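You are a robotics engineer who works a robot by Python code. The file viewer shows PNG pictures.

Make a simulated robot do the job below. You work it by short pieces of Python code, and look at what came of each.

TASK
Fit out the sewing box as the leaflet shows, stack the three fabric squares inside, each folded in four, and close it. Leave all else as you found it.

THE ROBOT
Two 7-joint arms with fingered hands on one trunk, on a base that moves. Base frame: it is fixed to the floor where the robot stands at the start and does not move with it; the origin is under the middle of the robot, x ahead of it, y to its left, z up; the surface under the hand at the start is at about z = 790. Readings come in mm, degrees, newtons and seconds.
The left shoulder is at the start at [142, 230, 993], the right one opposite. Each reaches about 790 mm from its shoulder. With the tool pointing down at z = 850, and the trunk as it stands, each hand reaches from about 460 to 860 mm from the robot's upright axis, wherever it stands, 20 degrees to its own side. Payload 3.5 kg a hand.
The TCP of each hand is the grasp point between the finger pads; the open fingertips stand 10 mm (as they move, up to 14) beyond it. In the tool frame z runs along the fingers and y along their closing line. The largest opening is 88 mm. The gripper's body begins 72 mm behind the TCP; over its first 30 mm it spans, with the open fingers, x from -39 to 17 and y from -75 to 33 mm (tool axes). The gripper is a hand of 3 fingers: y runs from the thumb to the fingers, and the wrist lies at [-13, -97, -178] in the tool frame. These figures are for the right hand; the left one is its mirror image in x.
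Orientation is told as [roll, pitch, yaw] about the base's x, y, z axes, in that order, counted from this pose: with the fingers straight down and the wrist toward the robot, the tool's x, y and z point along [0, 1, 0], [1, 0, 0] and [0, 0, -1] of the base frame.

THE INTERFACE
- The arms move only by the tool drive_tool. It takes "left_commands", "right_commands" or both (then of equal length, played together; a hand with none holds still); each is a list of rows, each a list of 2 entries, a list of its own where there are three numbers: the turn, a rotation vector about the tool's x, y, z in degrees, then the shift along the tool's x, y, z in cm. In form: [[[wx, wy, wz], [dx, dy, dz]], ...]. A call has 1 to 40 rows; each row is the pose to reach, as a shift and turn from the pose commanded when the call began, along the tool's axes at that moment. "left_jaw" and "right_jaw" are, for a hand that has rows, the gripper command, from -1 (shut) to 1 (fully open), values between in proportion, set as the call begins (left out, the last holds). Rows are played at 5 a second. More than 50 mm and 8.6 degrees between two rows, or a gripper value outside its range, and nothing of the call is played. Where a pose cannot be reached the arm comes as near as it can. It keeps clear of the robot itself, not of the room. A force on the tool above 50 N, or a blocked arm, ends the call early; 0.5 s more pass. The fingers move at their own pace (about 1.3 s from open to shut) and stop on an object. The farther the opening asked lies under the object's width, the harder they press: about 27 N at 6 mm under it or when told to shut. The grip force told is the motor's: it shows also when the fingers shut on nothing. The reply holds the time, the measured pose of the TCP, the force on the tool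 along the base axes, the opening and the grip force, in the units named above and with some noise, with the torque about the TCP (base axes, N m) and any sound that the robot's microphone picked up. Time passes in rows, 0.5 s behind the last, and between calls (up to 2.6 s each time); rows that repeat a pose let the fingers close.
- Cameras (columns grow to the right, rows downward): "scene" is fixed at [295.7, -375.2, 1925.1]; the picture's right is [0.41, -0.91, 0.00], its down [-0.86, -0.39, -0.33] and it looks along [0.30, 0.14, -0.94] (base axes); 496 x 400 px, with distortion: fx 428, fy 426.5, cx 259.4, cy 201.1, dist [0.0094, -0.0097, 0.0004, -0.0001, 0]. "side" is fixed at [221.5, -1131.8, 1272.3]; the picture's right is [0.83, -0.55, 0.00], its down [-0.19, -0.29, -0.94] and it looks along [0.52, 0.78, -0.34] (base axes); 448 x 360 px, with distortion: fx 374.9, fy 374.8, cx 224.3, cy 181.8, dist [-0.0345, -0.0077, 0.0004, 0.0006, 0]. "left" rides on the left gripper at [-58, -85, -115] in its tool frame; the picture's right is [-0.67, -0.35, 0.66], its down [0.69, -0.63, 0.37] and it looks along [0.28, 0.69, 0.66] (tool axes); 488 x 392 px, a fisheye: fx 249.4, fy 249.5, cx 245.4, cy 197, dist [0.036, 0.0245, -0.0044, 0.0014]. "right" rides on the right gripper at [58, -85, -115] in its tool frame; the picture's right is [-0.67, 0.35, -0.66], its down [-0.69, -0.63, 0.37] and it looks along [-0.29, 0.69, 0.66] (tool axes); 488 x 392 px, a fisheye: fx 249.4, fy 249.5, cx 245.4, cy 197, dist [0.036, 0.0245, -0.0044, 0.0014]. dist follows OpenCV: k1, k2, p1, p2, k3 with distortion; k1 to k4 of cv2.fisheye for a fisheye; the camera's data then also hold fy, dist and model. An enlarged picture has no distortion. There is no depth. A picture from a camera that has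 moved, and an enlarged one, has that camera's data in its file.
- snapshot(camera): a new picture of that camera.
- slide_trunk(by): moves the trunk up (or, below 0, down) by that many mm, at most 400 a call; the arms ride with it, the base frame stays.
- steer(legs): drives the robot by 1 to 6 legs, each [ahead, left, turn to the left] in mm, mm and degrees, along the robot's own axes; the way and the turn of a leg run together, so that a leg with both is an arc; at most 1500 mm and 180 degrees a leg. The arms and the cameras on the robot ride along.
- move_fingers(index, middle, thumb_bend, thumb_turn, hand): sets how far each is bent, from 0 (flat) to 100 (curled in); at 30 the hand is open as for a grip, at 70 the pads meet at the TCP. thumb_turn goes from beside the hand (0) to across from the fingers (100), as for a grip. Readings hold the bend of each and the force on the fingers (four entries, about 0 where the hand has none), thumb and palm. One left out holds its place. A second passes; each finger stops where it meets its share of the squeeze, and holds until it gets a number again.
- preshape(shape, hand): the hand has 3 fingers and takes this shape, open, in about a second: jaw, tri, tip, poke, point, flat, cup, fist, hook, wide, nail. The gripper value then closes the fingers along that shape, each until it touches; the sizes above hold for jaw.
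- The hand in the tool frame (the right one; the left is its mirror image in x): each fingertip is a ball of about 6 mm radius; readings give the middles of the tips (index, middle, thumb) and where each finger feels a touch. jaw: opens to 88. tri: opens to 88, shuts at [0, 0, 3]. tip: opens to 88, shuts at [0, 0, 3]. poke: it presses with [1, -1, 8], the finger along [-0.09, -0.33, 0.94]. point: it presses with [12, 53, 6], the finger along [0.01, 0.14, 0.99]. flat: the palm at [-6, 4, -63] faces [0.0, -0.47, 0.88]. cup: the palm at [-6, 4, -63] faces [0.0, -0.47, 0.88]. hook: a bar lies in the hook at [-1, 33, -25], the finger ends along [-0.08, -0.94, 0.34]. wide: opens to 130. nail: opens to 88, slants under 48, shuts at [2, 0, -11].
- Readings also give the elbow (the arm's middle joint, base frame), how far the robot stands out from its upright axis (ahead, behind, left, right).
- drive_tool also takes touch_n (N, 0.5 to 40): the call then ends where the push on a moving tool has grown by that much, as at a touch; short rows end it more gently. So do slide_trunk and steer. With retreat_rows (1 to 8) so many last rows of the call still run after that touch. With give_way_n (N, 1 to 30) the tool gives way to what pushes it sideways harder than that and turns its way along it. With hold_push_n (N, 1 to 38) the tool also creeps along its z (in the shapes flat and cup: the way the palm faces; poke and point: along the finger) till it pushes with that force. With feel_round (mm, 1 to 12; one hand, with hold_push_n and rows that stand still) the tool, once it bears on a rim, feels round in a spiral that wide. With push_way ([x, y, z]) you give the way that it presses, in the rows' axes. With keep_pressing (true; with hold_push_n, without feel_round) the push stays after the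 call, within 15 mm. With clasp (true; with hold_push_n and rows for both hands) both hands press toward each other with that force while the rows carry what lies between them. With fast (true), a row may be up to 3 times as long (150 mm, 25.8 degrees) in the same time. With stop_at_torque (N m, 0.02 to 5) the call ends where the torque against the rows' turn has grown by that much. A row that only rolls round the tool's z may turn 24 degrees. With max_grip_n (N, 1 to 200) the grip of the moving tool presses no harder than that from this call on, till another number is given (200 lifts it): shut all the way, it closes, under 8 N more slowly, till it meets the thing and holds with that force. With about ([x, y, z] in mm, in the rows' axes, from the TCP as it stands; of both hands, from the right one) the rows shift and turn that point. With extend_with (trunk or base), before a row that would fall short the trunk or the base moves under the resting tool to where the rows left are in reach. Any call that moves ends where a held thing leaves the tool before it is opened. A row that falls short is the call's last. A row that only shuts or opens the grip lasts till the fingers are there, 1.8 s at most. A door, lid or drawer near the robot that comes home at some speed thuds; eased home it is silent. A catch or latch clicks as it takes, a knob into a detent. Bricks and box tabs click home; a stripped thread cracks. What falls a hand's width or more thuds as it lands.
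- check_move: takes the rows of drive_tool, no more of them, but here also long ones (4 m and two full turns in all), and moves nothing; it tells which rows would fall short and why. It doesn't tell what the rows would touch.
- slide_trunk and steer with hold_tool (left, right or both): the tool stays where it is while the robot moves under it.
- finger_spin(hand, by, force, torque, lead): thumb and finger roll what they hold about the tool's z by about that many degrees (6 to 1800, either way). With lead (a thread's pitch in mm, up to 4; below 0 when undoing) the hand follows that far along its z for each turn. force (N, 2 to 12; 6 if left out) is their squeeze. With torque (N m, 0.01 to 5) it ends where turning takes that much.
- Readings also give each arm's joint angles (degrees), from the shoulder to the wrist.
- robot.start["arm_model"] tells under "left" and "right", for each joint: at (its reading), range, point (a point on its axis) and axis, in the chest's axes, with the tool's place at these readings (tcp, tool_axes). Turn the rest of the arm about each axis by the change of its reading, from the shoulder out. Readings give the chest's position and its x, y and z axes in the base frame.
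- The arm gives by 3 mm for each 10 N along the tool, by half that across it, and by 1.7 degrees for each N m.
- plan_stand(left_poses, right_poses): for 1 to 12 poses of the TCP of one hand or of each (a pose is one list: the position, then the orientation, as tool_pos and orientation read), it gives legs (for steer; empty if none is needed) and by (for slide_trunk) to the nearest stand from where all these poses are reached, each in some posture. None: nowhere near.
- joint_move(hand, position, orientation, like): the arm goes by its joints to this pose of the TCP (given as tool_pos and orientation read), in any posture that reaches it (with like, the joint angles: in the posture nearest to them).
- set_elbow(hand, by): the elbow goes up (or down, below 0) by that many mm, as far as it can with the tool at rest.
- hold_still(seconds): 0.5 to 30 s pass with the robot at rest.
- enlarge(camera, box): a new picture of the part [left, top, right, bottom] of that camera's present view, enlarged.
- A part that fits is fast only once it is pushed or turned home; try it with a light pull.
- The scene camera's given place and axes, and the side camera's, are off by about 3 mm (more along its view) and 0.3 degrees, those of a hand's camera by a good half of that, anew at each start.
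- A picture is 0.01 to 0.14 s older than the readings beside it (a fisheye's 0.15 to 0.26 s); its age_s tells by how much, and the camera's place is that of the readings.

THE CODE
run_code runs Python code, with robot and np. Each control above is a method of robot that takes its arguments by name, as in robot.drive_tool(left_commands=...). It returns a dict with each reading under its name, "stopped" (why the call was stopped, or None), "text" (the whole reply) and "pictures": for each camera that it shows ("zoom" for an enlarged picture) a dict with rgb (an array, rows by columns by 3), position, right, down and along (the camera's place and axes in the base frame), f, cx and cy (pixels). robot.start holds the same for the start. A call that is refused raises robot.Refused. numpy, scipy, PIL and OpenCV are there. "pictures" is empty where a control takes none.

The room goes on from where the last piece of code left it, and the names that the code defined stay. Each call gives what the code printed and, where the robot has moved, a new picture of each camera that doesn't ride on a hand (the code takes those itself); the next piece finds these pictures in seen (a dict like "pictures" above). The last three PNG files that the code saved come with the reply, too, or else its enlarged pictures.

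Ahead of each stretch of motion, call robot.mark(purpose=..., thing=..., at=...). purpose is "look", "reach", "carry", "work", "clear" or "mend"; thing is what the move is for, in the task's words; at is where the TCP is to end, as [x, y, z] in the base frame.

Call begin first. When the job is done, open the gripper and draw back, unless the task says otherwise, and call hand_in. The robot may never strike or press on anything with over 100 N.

Request:
begin()

```text
The code runs in /workdir/runs/start0.
time_s: 0.0
left_tool_pos: [513.4, 38.1, 1047.2]
left_orientation: [0.1, 0.2, 0.0]
left_wrist_force: [-0.2, 0.4, -0.1]
left_torque: [0.05, -0.01, 0.02]
left_gripper_width: 87.7
left_finger_force: 0.0
left_shape: jaw
left_bend: [30.0, 30.0, 30.0, 97.0]
left_finger forces: [0.1, 0.1, 0.0, 0.1, 0.1, 0.1]
left_fingertips: [[-5.1, 48.6, 1.2], [9.2, 50.2, 3.1], [-0.3, -49.5, 1.2]]
left_joint angles: [142.9, 56.5, -74.5, 106.2, 129.7, -115.3, 119.6]
left_elbow: [365.7, 332.2, 1169.5]
right_tool_pos: [374.5, -377.8, 915.9]
right_orientation: [0.0, 0.1, 0.1]
right_wrist_force: [0.9, 0.0, -0.2]
right_torque: [0.0, 0.02, -0.01]
right_gripper_width: 87.5
right_finger_force: 0.0
right_shape: jaw
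right_bend: [30.0, 30.0, 30.0, 97.0]
right_finger forces: [0.0, 0.1, 0.1, 0.0, 0.0, 0.1]
right_fingertips: [[4.7, 49.4, 1.9], [-9.2, 50.3, 2.5], [-0.1, -49.8, 1.2]]
right_joint angles: [-34.7, 80.4, 85.6, 139.9, 121.7, -95.3, 65.6]
right_elbow: [50.6, -538.4, 992.1]
trunk travel left (down, up): [-75.0, 380.0]
robot x, y, heading: [-1.5, 0.2, 0.1]
stands out: [577.0, 244.0, 387.0, 607.0]
chest position: [85.0, -0.9, 978.0]
chest axes: [[0.9284, 0.0005, -0.3715], [0.0, 1.0, 0.0012], [0.3715, -0.0011, 0.9284]]
at 0 s; pictures: scene, side
```

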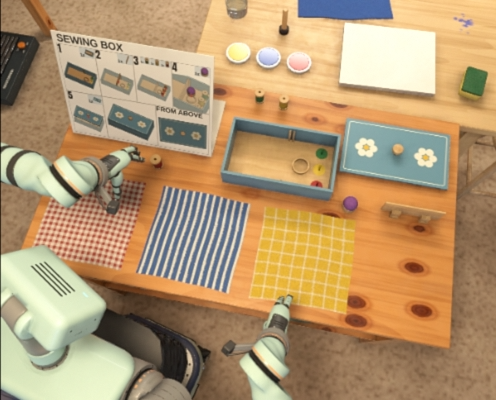

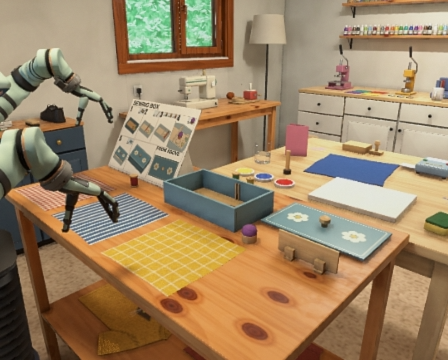

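```python
from PIL import Image
import cv2
def save(p,name,scale=1):
    im=Image.fromarray(np.asarray(p['rgb']).astype(np.uint8))
    if scale!=1: im=im.resize((int(im.width*scale),int(im.height*scale)),Image.LANCZOS)
    im.save(name)
def zoom(cam,box,name=None,scale=1):
    r=robot.enlarge(camera=cam,box=box)
    p=r['pictures']['zoom']
    if name: save(p,name,scale)
    return p
p=zoom('scene',[45,25,225,165],'a.png',2)
print({k:v for k,v in p.items() if k!='rgb'},p['rgb'].shape)
p=zoom('side',[100,90,205,190],'b.png',2)
p=zoom('scene',[210,80,460,240],'c.png',2)
print(robot.start.keys())
```

```text
{'position': array([ 295.7, -375.2, 1925.1]), 'right': array([ 0.4092, -0.9124,  0.    ]), 'down': array([-0.8599, -0.3857, -0.3343]), 'along': array([ 0.305 ,  0.1368, -0.9425]), 'f': 1181.5, 'cx': 590.8, 'cy': 490.7, 'age_s': 0.082} (394, 496, 3)
dict_keys(['stopped', 'text', 'time_s', 'left_tool_pos', 'left_orientation', 'left_wrist_force', 'left_torque', 'left_gripper_width', 'left_finger_force', 'left_shape', 'left_bend', 'left_finger forces', 'left_fingertips', 'left_joint angles', 'left_elbow', 'right_tool_pos', 'right_orientation', 'right_wrist_force', 'right_torque', 'right_gripper_width', 'right_finger_force', 'right_shape', 'right_bend', 'right_finger forces', 'right_fingertips', 'right_joint angles', 'right_elbow', 'trunk travel left (down, up)', 'robot x, y, heading', 'stands out', 'chest position', 'chest axes', 'pictures', 'arm_model'])
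at 0 s; pictures: a.png, b.png, c.png
```

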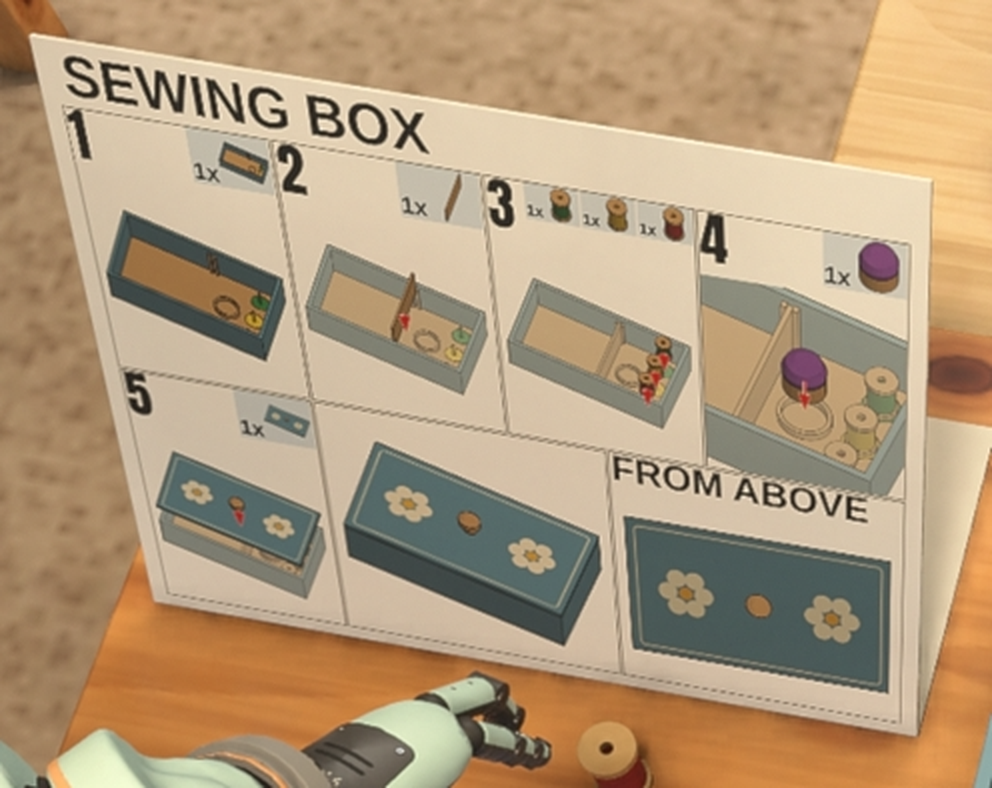

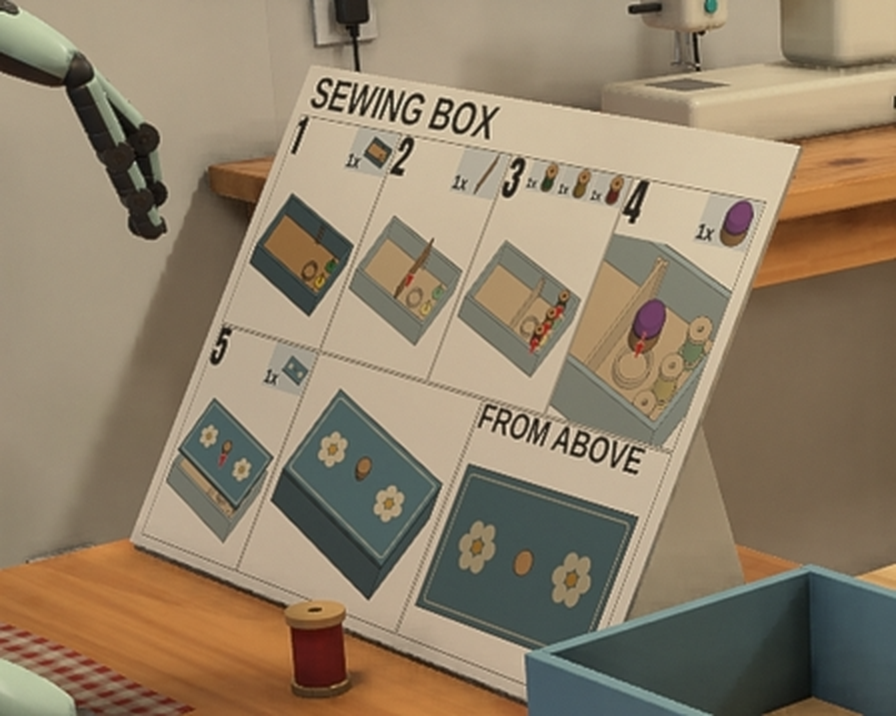

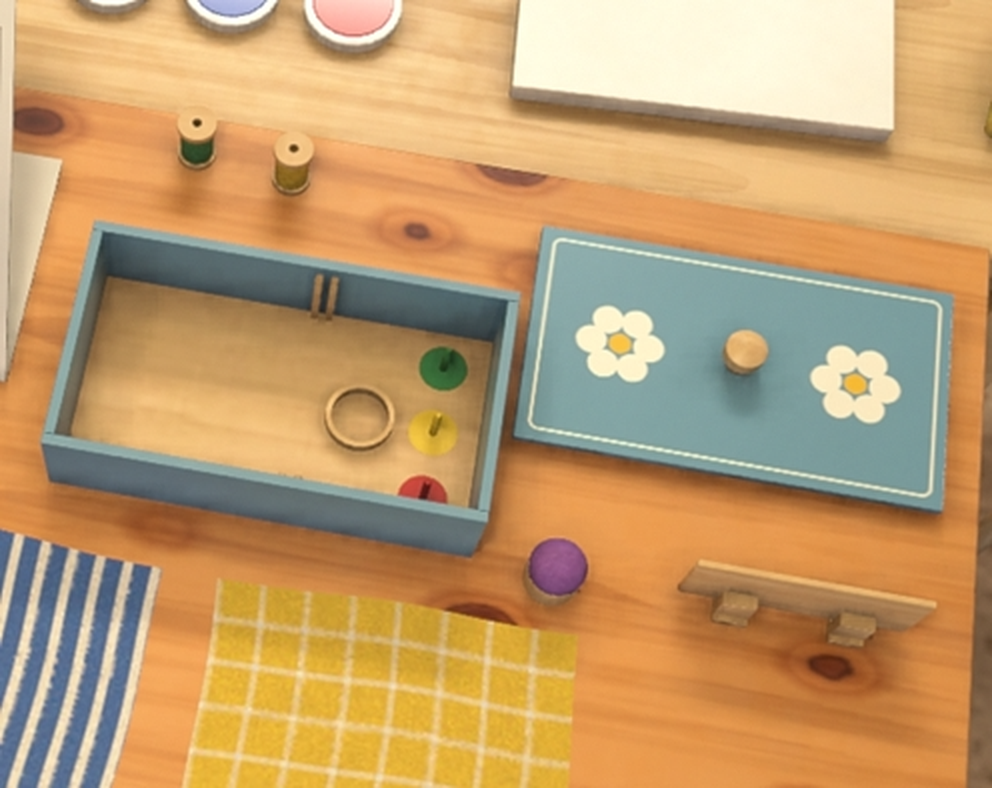

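```python
p=zoom('scene',[55,45,135,110],'a.png',2)
p=zoom('scene',[130,52,215,120],'b.png',2)
p=zoom('side',[150,150,410,290],'c.png',2)
print(robot.start['arm_model'])
```

```text
{'left': {'at': [142.87, 56.49, -74.47, 106.2, 129.69, -115.31, 119.55], 'range': [[-66.0, 170.0], [-23.0, 147.0], [-147.0, 147.0], [2.0, 144.0], [-164.0, 164.0], [-164.0, 164.0], [-172.0, 172.0]], 'point': [[36.1, 174.2, 0.0], [48.0, 231.0, 34.1], [90.0, 269.3, 104.4], [192.3, 332.5, 279.9], [208.0, 246.8, 320.1], [211.4, 55.2, 352.7], [258.5, 55.1, 324.3]], 'axis': [[0.0007, -0.9557, -0.2944], [-0.7995, -0.1774, 0.5739], [-0.4644, -0.4235, -0.7778], [0.8723, -0.067, -0.4843], [-0.0174, 0.9857, -0.1676], [-0.8167, 0.427, -0.3881], [-0.8569, 0.0011, 0.5156]], 'slides': [False, False, False, False, False, False, False], 'tcp': [367.7, 42.2, 224.0], 'tool_axes': [[0.0005, 1.0, -0.0013], [0.9274, 0.0, 0.374], [0.374, -0.0014, -0.9274]]}, 'right': {'at': [-34.69, 80.43, 85.59, 139.89, 121.74, -95.29, 65.58], 'range': [[-66.0, 170.0], [-23.0, 147.0], [-147.0, 147.0], [2.0, 144.0], [-164.0, 164.0], [-164.0, 164.0], [-172.0, 172.0]], 'point': [[36.0, -171.8, 0.4], [24.6, -238.2, 3.8], [1.4, -325.1, -4.3], [-36.2, -534.5, -0.3], [22.9, -503.3, 68.5], [132.0, -388.3, 181.1], [179.1, -388.4, 152.7]], 'axis': [[-0.0015, -0.955, 0.2966], [-0.8242, 0.1692, 0.5404], [-0.2563, -0.9624, -0.0897], [-0.7829, 0.1523, 0.6032], [0.5613, 0.5912, 0.5792], [0.835, -0.3569, 0.4187], [0.8568, -0.0019, -0.5157]], 'slides': [False, False, False, False, False, False, False], 'tcp': [288.3, -376.1, 52.3], 'tool_axes': [[0.0003, 1.0, -0.0032], [0.9275, 0.0009, 0.3739], [0.3739, -0.0031, -0.9275]]}}
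at 0 s; pictures: a.png, b.png, c.png
```

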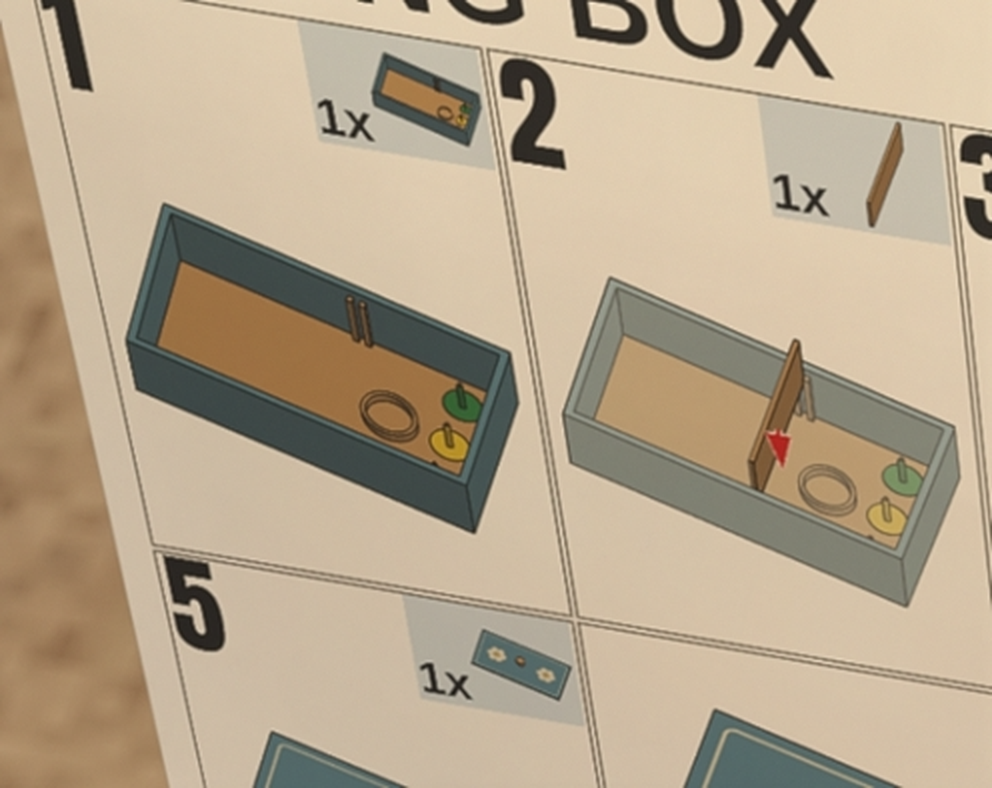

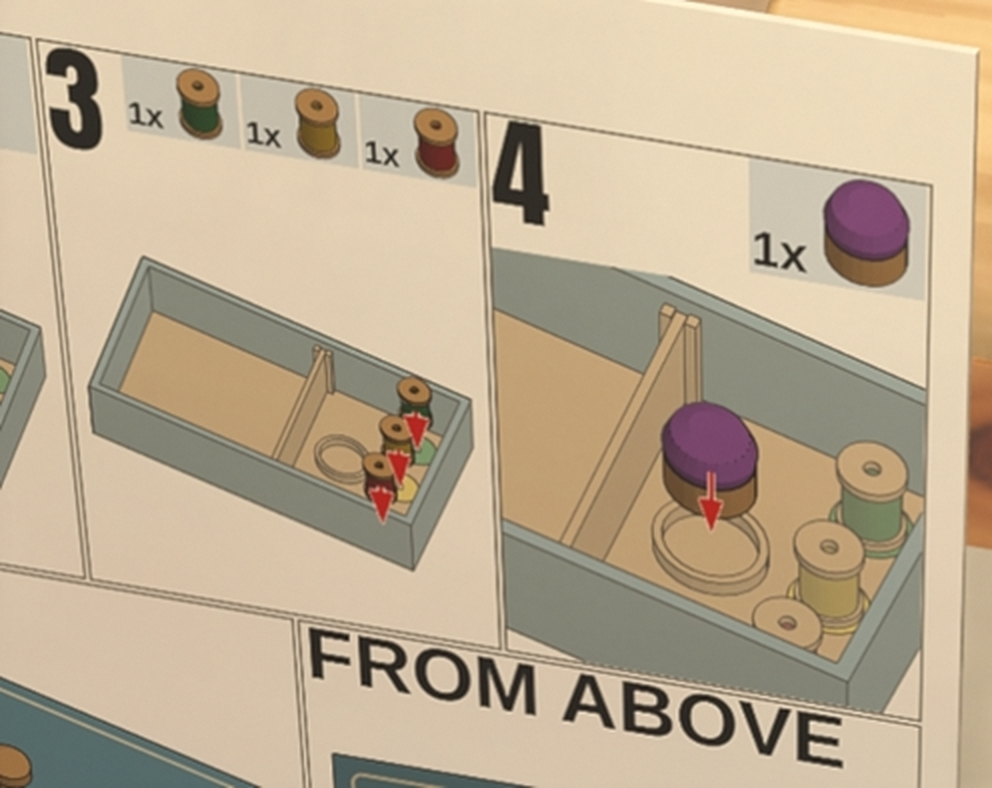

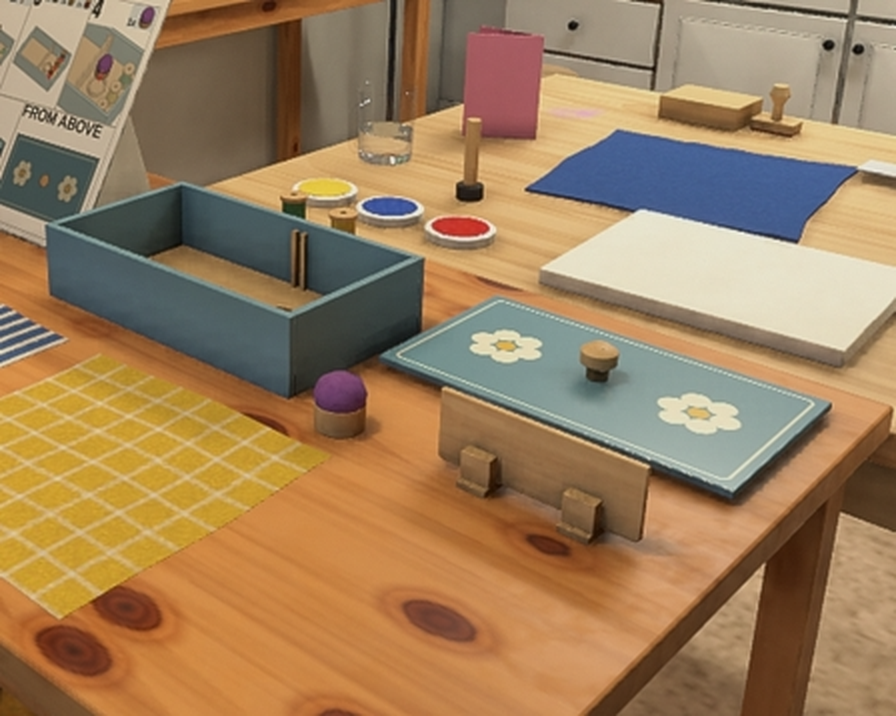

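```python
def ray(p,u,v):
    d=np.array(p['along'])+np.array(p['right'])*(u-p['cx'])/p['f']+np.array(p['down'])*(v-p['cy'])/p.get('fy',p['f'])
    return np.array(p['position'],float),d/np.linalg.norm(d)
def onz(p,u,v,z):
    o,d=ray(p,u,v); return o+d*(z-o[2])/d[2]
def tri(*obs):
    A=np.zeros((3,3));b=np.zeros(3)
    rs=[ray(*o) for o in obs]
    for o,d in rs:
        M=np.eye(3)-np.outer(d,d);A+=M;b+=M@o
    x=np.linalg.solve(A,b)
    return x,[float(np.linalg.norm((np.eye(3)-np.outer(d,d))@(x-o))) for o,d in rs]
def proj(p,X):
    d=np.array(X,float)-np.array(p['position']);z=d@np.array(p['along'])
    return np.array([p['cx']+p['f']*(d@np.array(p['right']))/z,p['cy']+p.get('fy',p['f'])*(d@np.array(p['down']))/z])
def up(p,s):
    q=dict(p);im=cv2.resize(np.asarray(p['rgb']).astype(np.uint8),None,fx=s,fy=s,interpolation=cv2.INTER_CUBIC)
    q['rgb']=im;q['f']=p['f']*s;q['cx']=(p['cx']+.5)*s-.5;q['cy']=(p['cy']+.5)*s-.5
    if 'fy' in p:q['fy']=p['fy']*s
    return q
def Z(cam,box,name=None,s=2):
    q=up(zoom(cam,box),s)
    if name: save(q,name)
    return q
np.set_printoptions(precision=1,suppress=True)
S1=Z('scene',[215,110,345,205],'a.png')
D1=Z('side',[158,160,280,240],'b.png')
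print(S1['f'],D1['f'])
print({k:v for k,v in robot.start['pictures']['scene'].items() if k!='rgb'})
```

```text
3266.8 2747.8
{'position': array([ 295.7, -375.2, 1925.1]), 'right': array([ 0.4, -0.9,  0. ]), 'down': array([-0.9, -0.4, -0.3]), 'along': array([ 0.3,  0.1, -0.9]), 'f': 428.0, 'cx': 259.4, 'cy': 201.1, 'fy': 426.5, 'dist': array([ 0., -0.,  0., -0.,  0.]), 'model': 'radial', 'age_s': 0.082}
at 0 s; pictures: a.png, b.png
```

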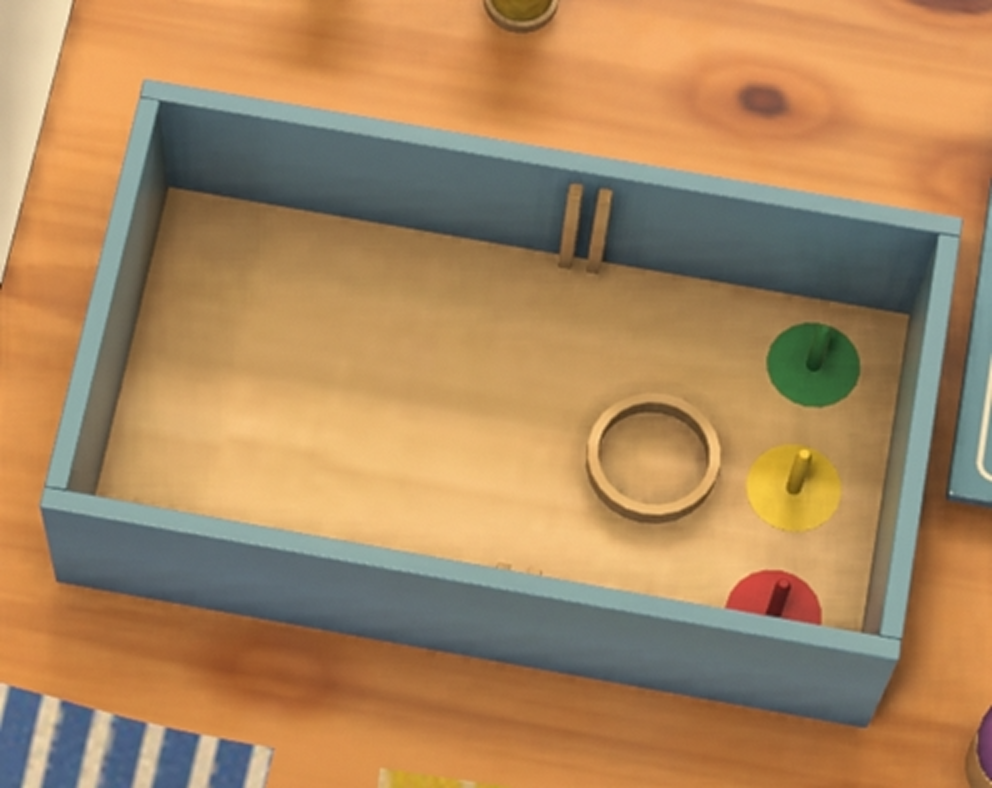

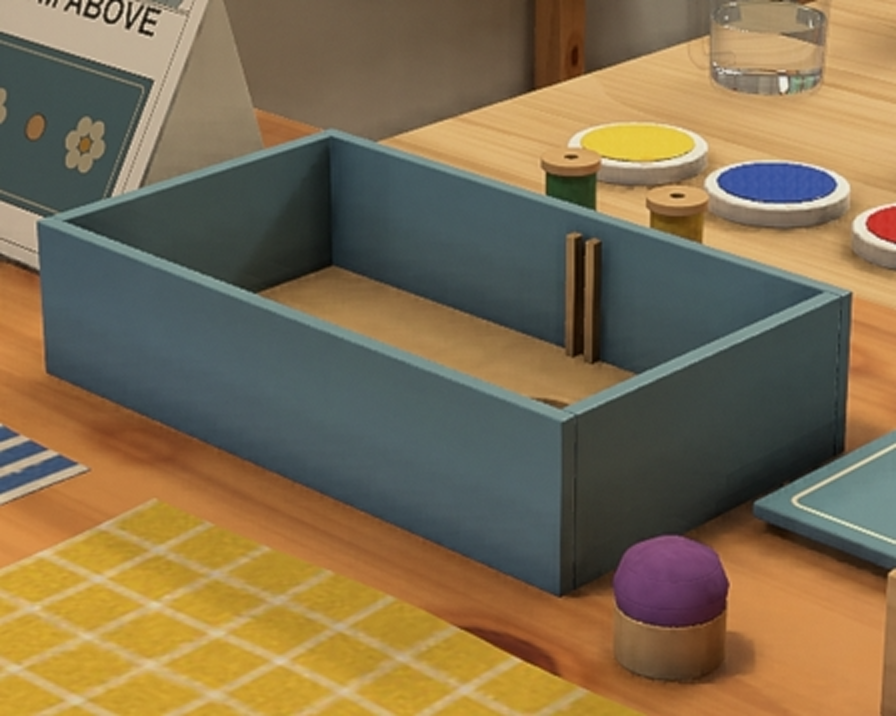

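```python
pts={'FL top':((144,80),(329,128)),'FR top':((961,219),(852,293)),'NR top':((900,657),(563,422)),'NL top':((41,505),(38,221)),
'NL bot':((57,581),(47,373)),'NR bot':((867,726),(562,597)),'FL floor':((169,187),(332,265)),'rail1 top':((576,185),(573,234)),'rail2 top':((606,190),(593,239)),'rail1 bot':((565,267),(571,357)),'rail2 bot':((593,273),(590,363))}
for k,(a,b) in pts.items(): print(k,*tri((S1,*a),(D1,*b)))
S2=Z('scene',[335,180,455,240],'a.png')
D2=Z('side',[235,215,355,290],'b.png')
S3=Z('scene',[335,110,455,200],'c.png')
```

```text
FL top [844.3 -51.1 863.6] [1.8643396842701825, 1.8643396842699356]
FR top [ 915.3 -348.3  861.4] [2.0132513644661008, 2.013251364466194]
NR top [ 744.8 -388.7  862.1] [1.2994746614589194, 1.299474661458858]
NL top [674.7 -91.  862.8] [1.9588513820030082, 1.9588513820028959]
NL bot [674.8 -90.7 791.1] [1.9530232971950408, 1.953023297194919]
NR bot [ 744.9 -388.3  790.8] [1.762671775117568, 1.7626717751173744]
FL floor [839.2 -60.2 797.6] [1.8181840405732355, 1.8181840405730905]
rail1 top [ 873.7 -212.7  854. ] [1.0454281463948882, 1.0454281463948751]
rail2 top [ 876.2 -223.8  854.4] [1.262138962299917, 1.2621389623000074]
rail1 bot [ 871.1 -214.3  796.3] [2.0740489448419774, 2.074048944842156]
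rail2 bot [ 873.2 -225.3  796.7] [2.3706874393404958, 2.3706874393405952]
at 0 s; pictures: a.png, b.png, c.png
```

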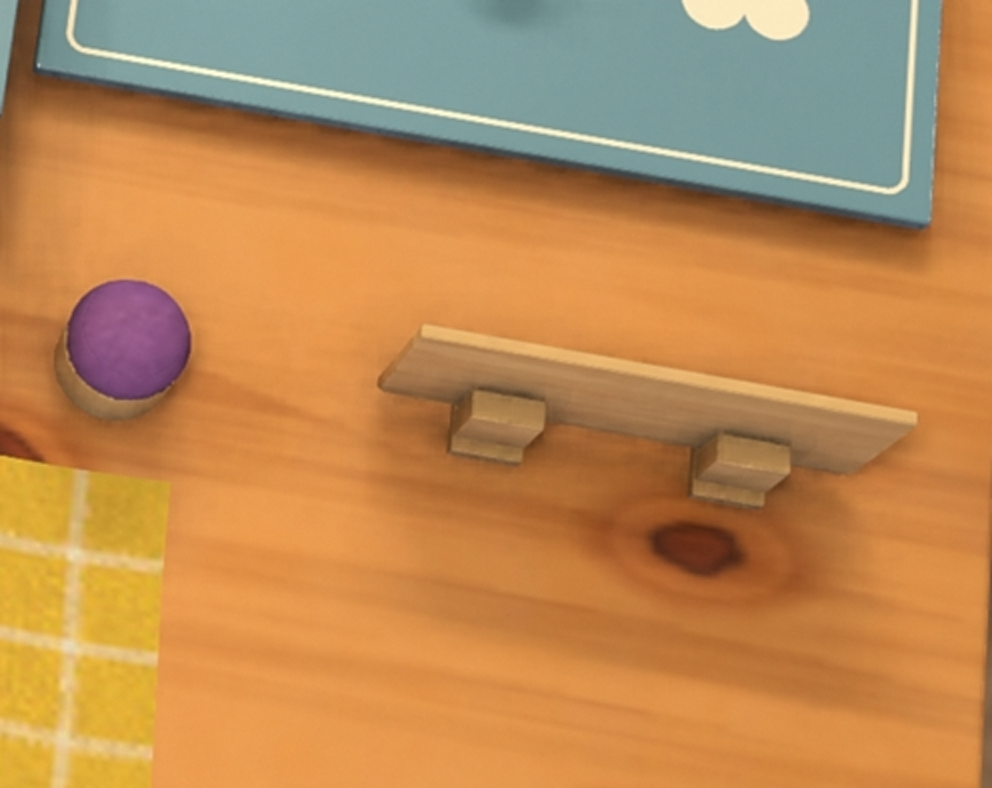

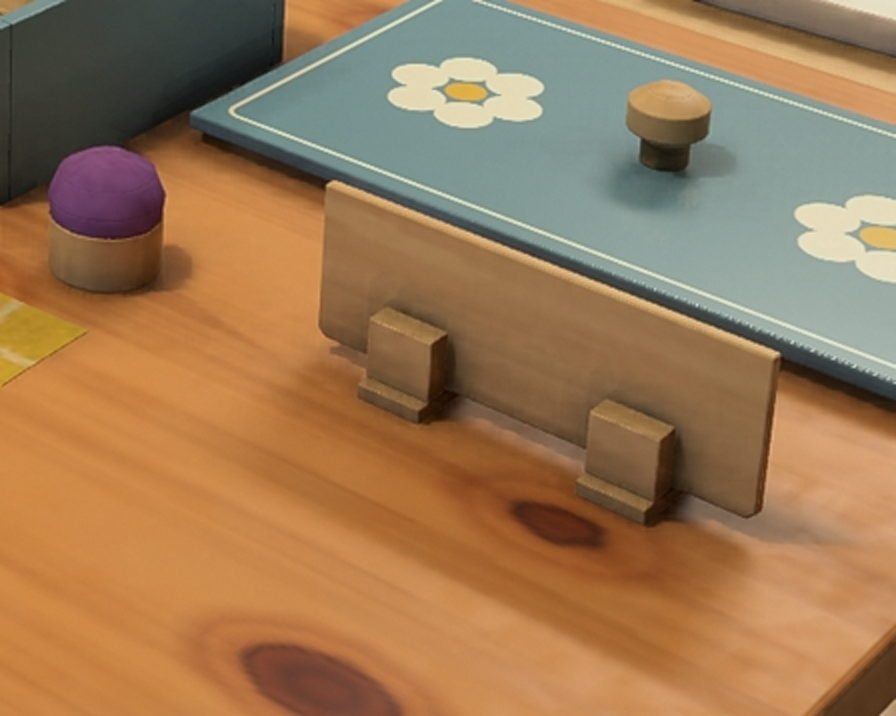

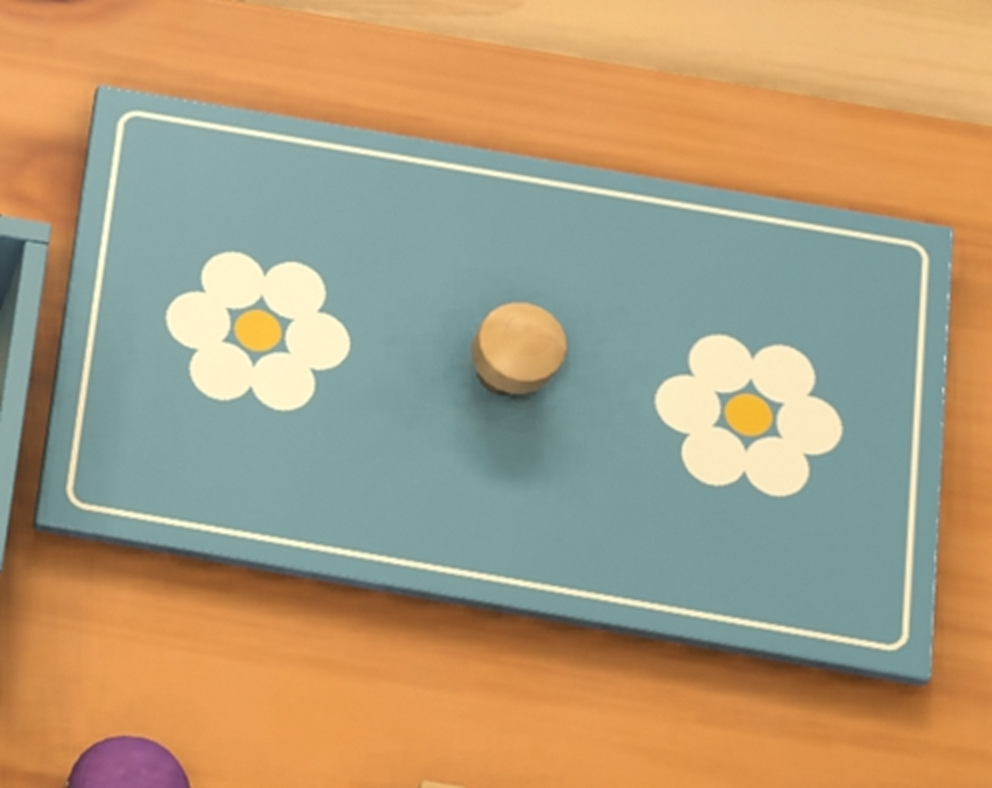

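```python
pts={'div L top':((423,329),(330,183)),'div R top':((917,417),(779,355)),'div Lbot':((379,385),(321,333)),'cush top':((129,338),(107,165)),
'yellow FR':((170,483),(88,332)),'lid NL':((36,66),(191,113)),'rack1 topR near':((544,411),(432,344)),'rack1 botR':((521,464),(419,423))}
for k,(a,b) in pts.items(): print(k,*tri((S2,*a),(D2,*b)))
print('flower',*tri((S3,257,330),(D2,465,92)));print('flower2',*tri((S3,748,414),(D2,880,237)));print('knob',*tri((S3,521,341),(D2,669,93)))
for uv in [(98,86),(952,229),(930,680),(36,524),(257,330),(748,414)]: print(onz(S3,*uv,803))
S4=Z('scene',[240,80,300,120],'a.png')
S5=Z('scene',[135,140,180,175],'b.png')
S6=Z('scene',[25,170,365,325],'c.png',3)
```

```text
div L top [ 779.5 -528.3  851.7] [1.284397594219313, 1.2843975942194632]
div R top [ 815.9 -681.7  851.6] [1.625655661425619, 1.6256556614255218]
div Lbot [ 779.  -528.9  796.4] [1.0178571714620603, 1.0178571714624243]
cush top [ 748.9 -445.5  830.7] [3.6299889530997773, 3.6299889531001646]
yellow FR [ 720.6 -477.3  790.3] [1.42679721690769, 1.4267972169077374]
lid NL [ 839.6 -383.   801.7] [1.807682693946167, 1.807682693946358]
rack1 topR near [ 783.  -578.   815.8] [0.4329337981944924, 0.43293379819464856]
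rack1 botR [ 774.1 -581.9  791.4] [0.9458938520700583, 0.9458938520700306]
flower [ 940.3 -428.   802. ] [1.645175079397331, 1.6451750793971562]
flower2 [ 978.9 -595.   802.4] [1.1750483170722426, 1.1750483170721986]
knob [ 958.6 -511.4  829.4] [2.5900793919049816, 2.5900793919049505]
[1007.2 -342.2  803. ]
[1076.9 -639.2  803. ]
[ 906.7 -679.4  803. ]
[ 836.6 -382.4  803. ]
[ 938.1 -427.2  803. ]
[ 977.3 -594.2  803. ]
at 0 s; pictures: a.png, b.png, c.png
```

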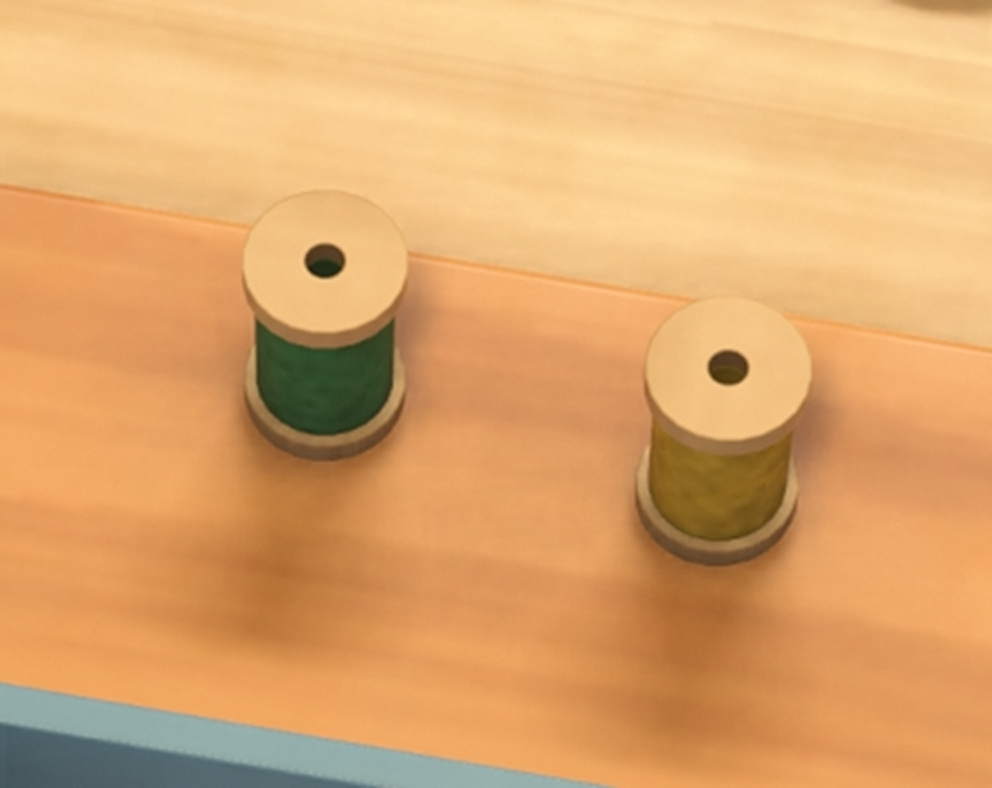

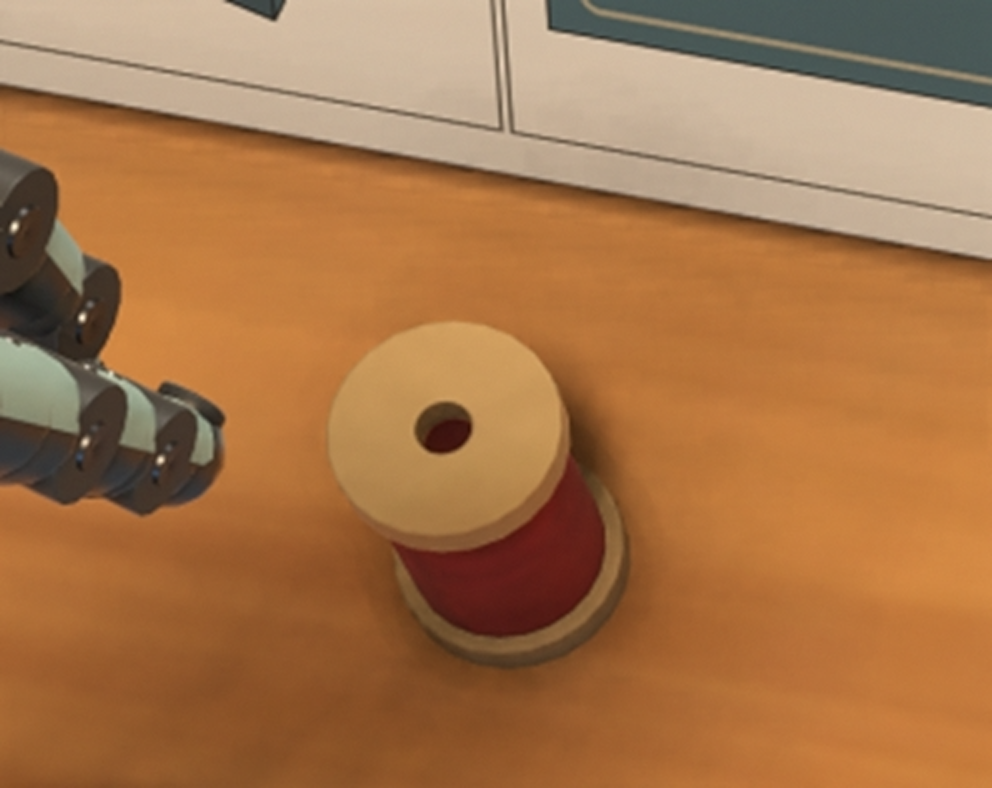

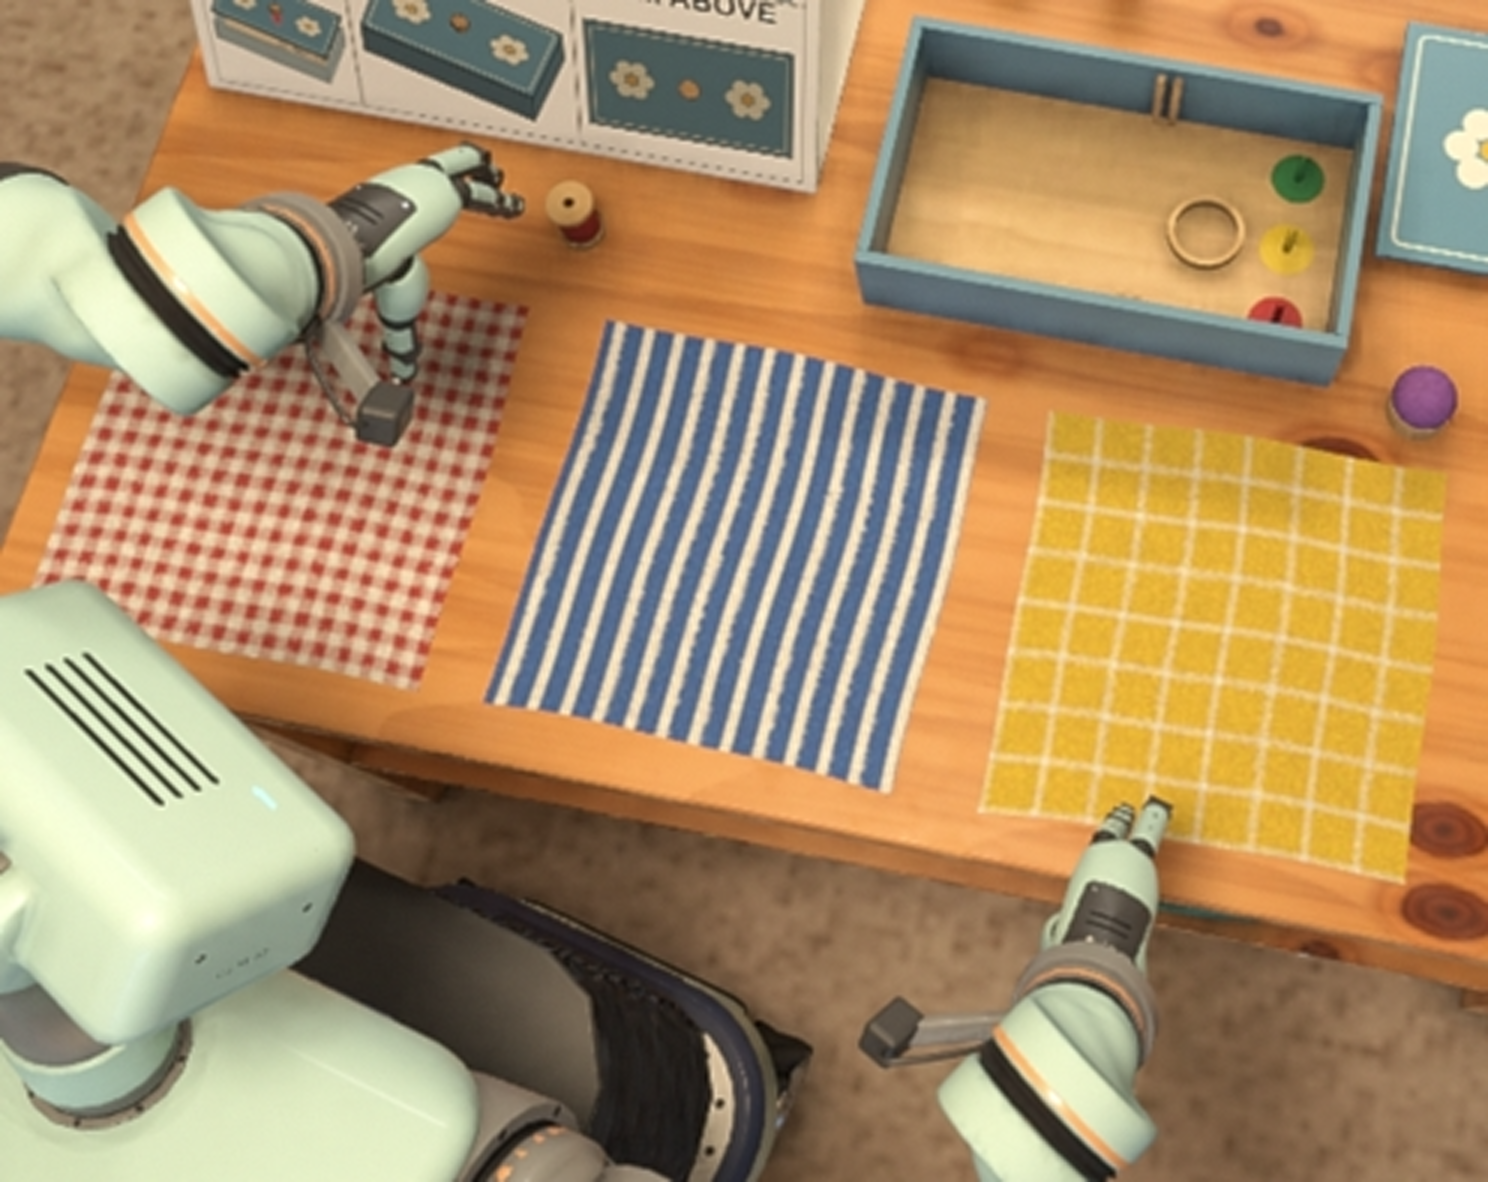

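```python
for k,c in {'red':[(529,308),(418,689),(33,585)],'blue':[(609,320),(986,399),(890,792),(485,701)],'yel':[(1050,411),(1447,473),(1404,882),(978,811)],'table edge':[(230,712),(1488,990)]}.items():
    P=[onz(S6,*uv,791) for uv in c];print(k,[p[:2] for p in P],[round(np.linalg.norm(P[i]-P[i-1])) for i in range(len(P))])
print('green',*tri((S4,325,260),(D1,571,157)));print('yellow',*tri((S4,728,367),(D1,677,196)))
D5=Z('side',[110,160,160,200],'b.png')
for k,uv in {'g':(813.5,364.5),'y':(794,487),'r':(774,612),'ring':(653.5,462)}.items(): print(k,onz(S1,*uv,797))
def topview(p,x0,x1,y0,y1,z,s=1.0,name=None,grid=50):
    # image up = +x, left = +y
    H=int((x1-x0)*s);W=int((y1-y0)*s)
    X=x1-(np.arange(H)+.5)/s;Y=y1-(np.arange(W)+.5)/s
    P=np.stack(np.broadcast_arrays(X[:,None],Y[None,:],z),-1)-np.array(p['position'])
    zz=P@np.array(p['along']);u=p['cx']+p['f']*(P@np.array(p['right']))/zz;v=p['cy']+p.get('fy',p['f'])*(P@np.array(p['down']))/zz
    im=cv2.remap(np.asarray(p['rgb']).astype(np.uint8),u.astype(np.float32),v.astype(np.float32),cv2.INTER_CUBIC)
    im=np.ascontiguousarray(im)
    if grid:
        for x in range(int(np.ceil(x0/grid))*grid,int(x1),grid):
            r=int((x1-x)*s);cv2.line(im,(0,r),(8,r),(0,0,0),1);cv2.putText(im,str(x),(10,r+4),0,.4,(0,0,0),1)
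            for y in range(int(np.ceil(y0/grid))*grid,int(y1),grid): cv2.drawMarker(im,(int((y1-y)*s),r),(0,0,0),cv2.MARKER_CROSS,5,1)
        for y in range(int(np.ceil(y0/grid))*grid,int(y1),grid):
            c=int((y1-y)*s);cv2.putText(im,str(y),(c-15,12),0,.4,(0,0,0),1)
    if name: Image.fromarray(im).save(name)
    return im
SA=Z('scene',[0,0,496,400])
topview(SA,200,1200,-850,550,791,1.0,'a.png',100);
```

```text
red [array([580.8, 107.5]), array([335. ,  46.9]), array([293.6, 297. ])] [344, 253, 253]
blue [array([594.8,  56. ]), array([ 645.6, -190.1]), array([ 396.6, -241.1]), array([345.3,   6.2])] [254, 251, 254, 253]
yel [array([ 654.9, -230.8]), array([ 719.7, -476.3]), array([ 473. , -538.6]), array([ 408. , -293.5])] [255, 254, 254, 254]
table edge [array([276.4, 143.5]), array([ 436.1, -603.8])] [764, 764]
green [967.7 -76.3 832.8] [2.145740362812719, 2.145740362812763]
yellow [ 976.8 -151.3  832.7] [2.0694614341784368, 2.0694614341783524]
g [ 869.1 -316.2  797. ]
y [ 818.7 -328.1  797. ]
r [ 768.5 -339.9  797. ]
ring [ 806.5 -276.   797. ]
at 0 s; pictures: b.png, a.png
```

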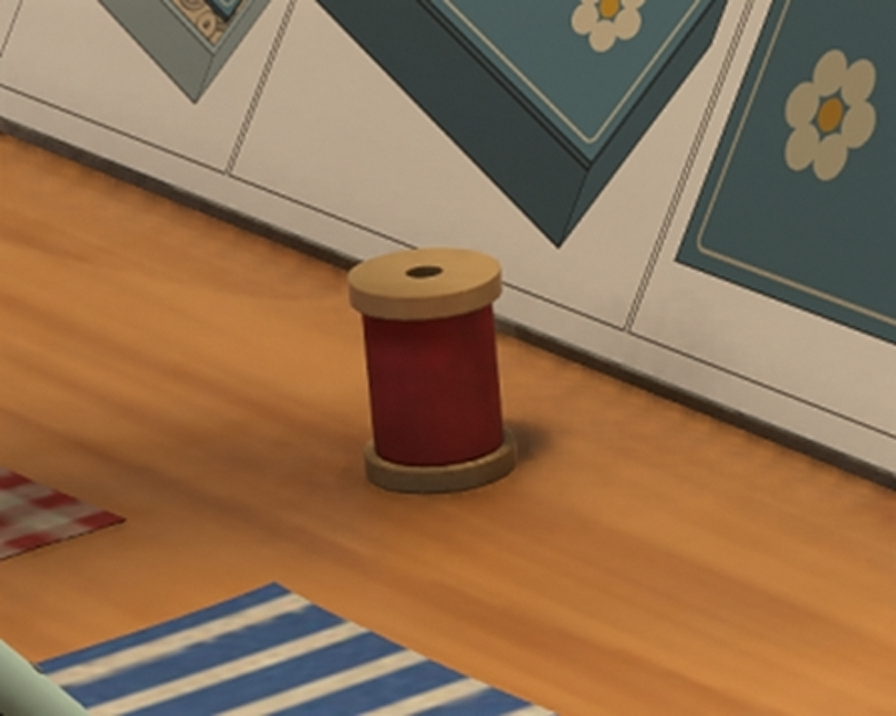

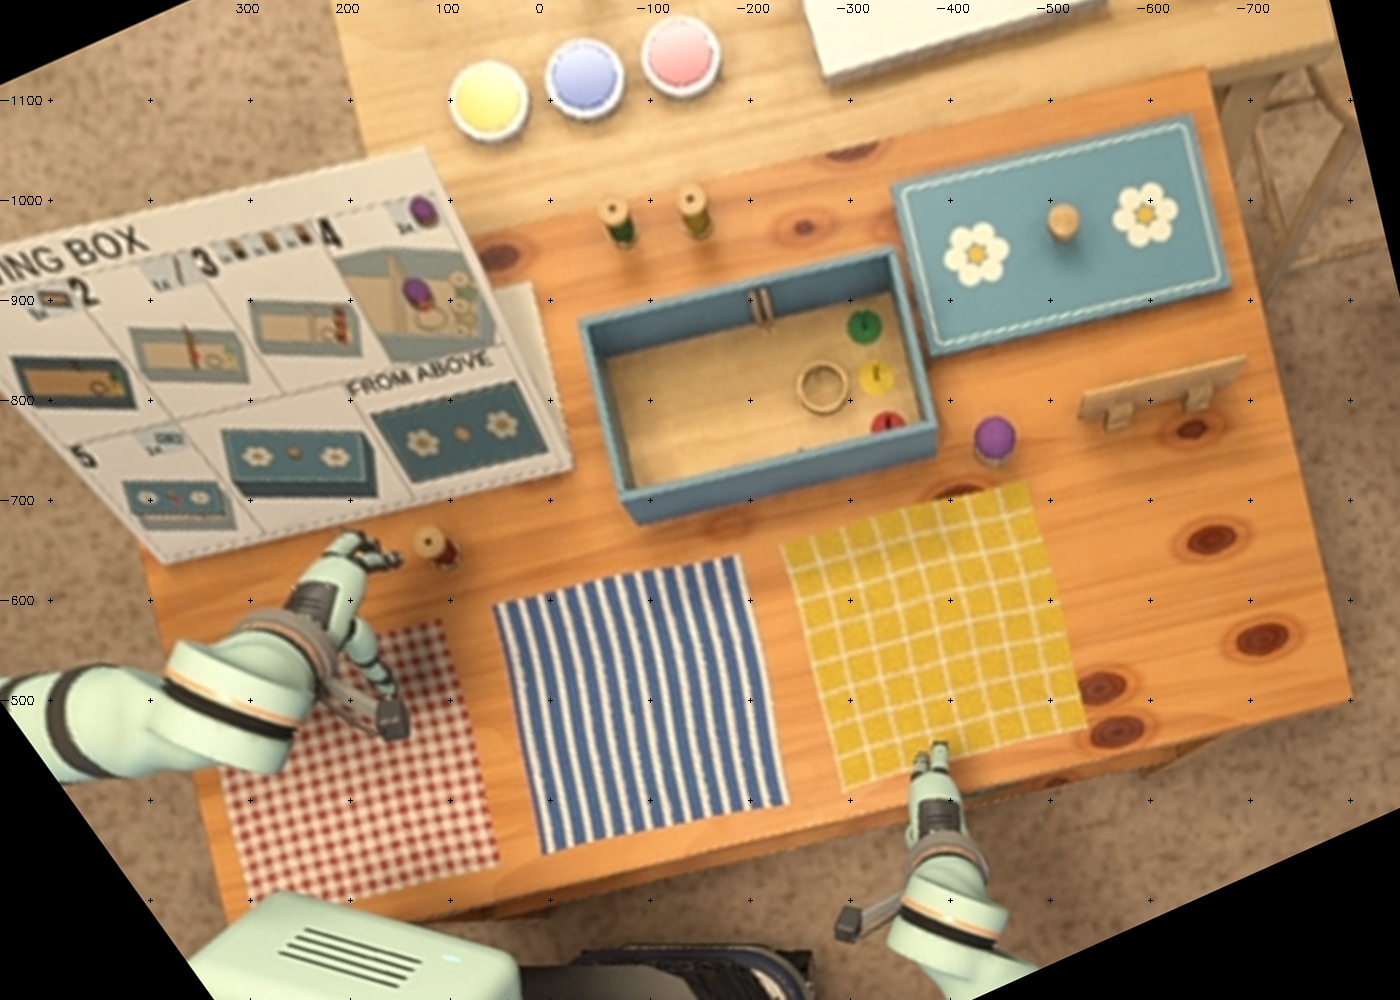

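```python
print('red spool',*tri((S5,444,428),(D5,424,272)))
rl=robot.snapshot(camera='left');rr=robot.snapshot(camera='right')
save(rl['pictures']['left'],'a.png',2);save(rr['pictures']['right'],'b.png',2)
TH=np.radians(13.2)
Uh=np.array([np.cos(TH),np.sin(TH),0]);Vh=np.array([-np.sin(TH),np.cos(TH),0]);Zh=np.array([0,0,1.])
def W(u,v,z): return u*Uh+v*Vh+z*Zh
def T(p): p=np.array(p,float);return np.array([p@Uh,p@Vh,p[2]])
def P(u,v,z,r=0,p=0,y=0): return [*W(u,v,z).round(1).tolist(),r,p,y+13.2]
for nm,kw in {'div':dict(right_poses=[P(638,-771,840),P(723,-412,850,y=90)]),
 'div2':dict(right_poses=[P(638,-771,840),P(723,-412,850,y=-90)]),
 'spool R':dict(right_poses=[P(925,-295,820),P(774,-506,830)]),
 'spool L':dict(left_poses=[P(925,-295,820),P(774,-506,830)]),
 'spool Ltilt':dict(left_poses=[P(925,-295,820,p=-25),P(774,-506,830,p=-25)]),
 'lid':dict(right_poses=[P(816,-716,820),P(723,-395,890)])}.items():
    try:
        r=robot.plan_stand(**kw);print(nm,r['text'])
    except Exception as e: print(nm,e)
print(rl['text'])
```

```text
red spool [646.2 101.  833.4] [2.1842102734673055, 2.184210273467075]
div legs: [[150.0, -300.0, 0.0], [0.0, 0.0, 15.0]]
by: 0.0
div2 legs: [[75.0, -300.0, 0.0], [0.0, 0.0, 60.0]]
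by: 0.0
spool R legs: [[150.0, -375.0, 0.0], [0.0, 0.0, 90.0]]
by: 0.0
spool L legs: [[75.0, -150.0, 0.0], [0.0, 0.0, -60.0]]
by: 0.0
spool Ltilt legs: [[75.0, -150.0, 0.0], [0.0, 0.0, -60.0]]
by: 0.0
lid legs: [[150.0, -300.0, 0.0], [0.0, 0.0, 15.0]]
by: 0.0
taken
at 0 s; pictures: scene, side, a.png, b.png
```

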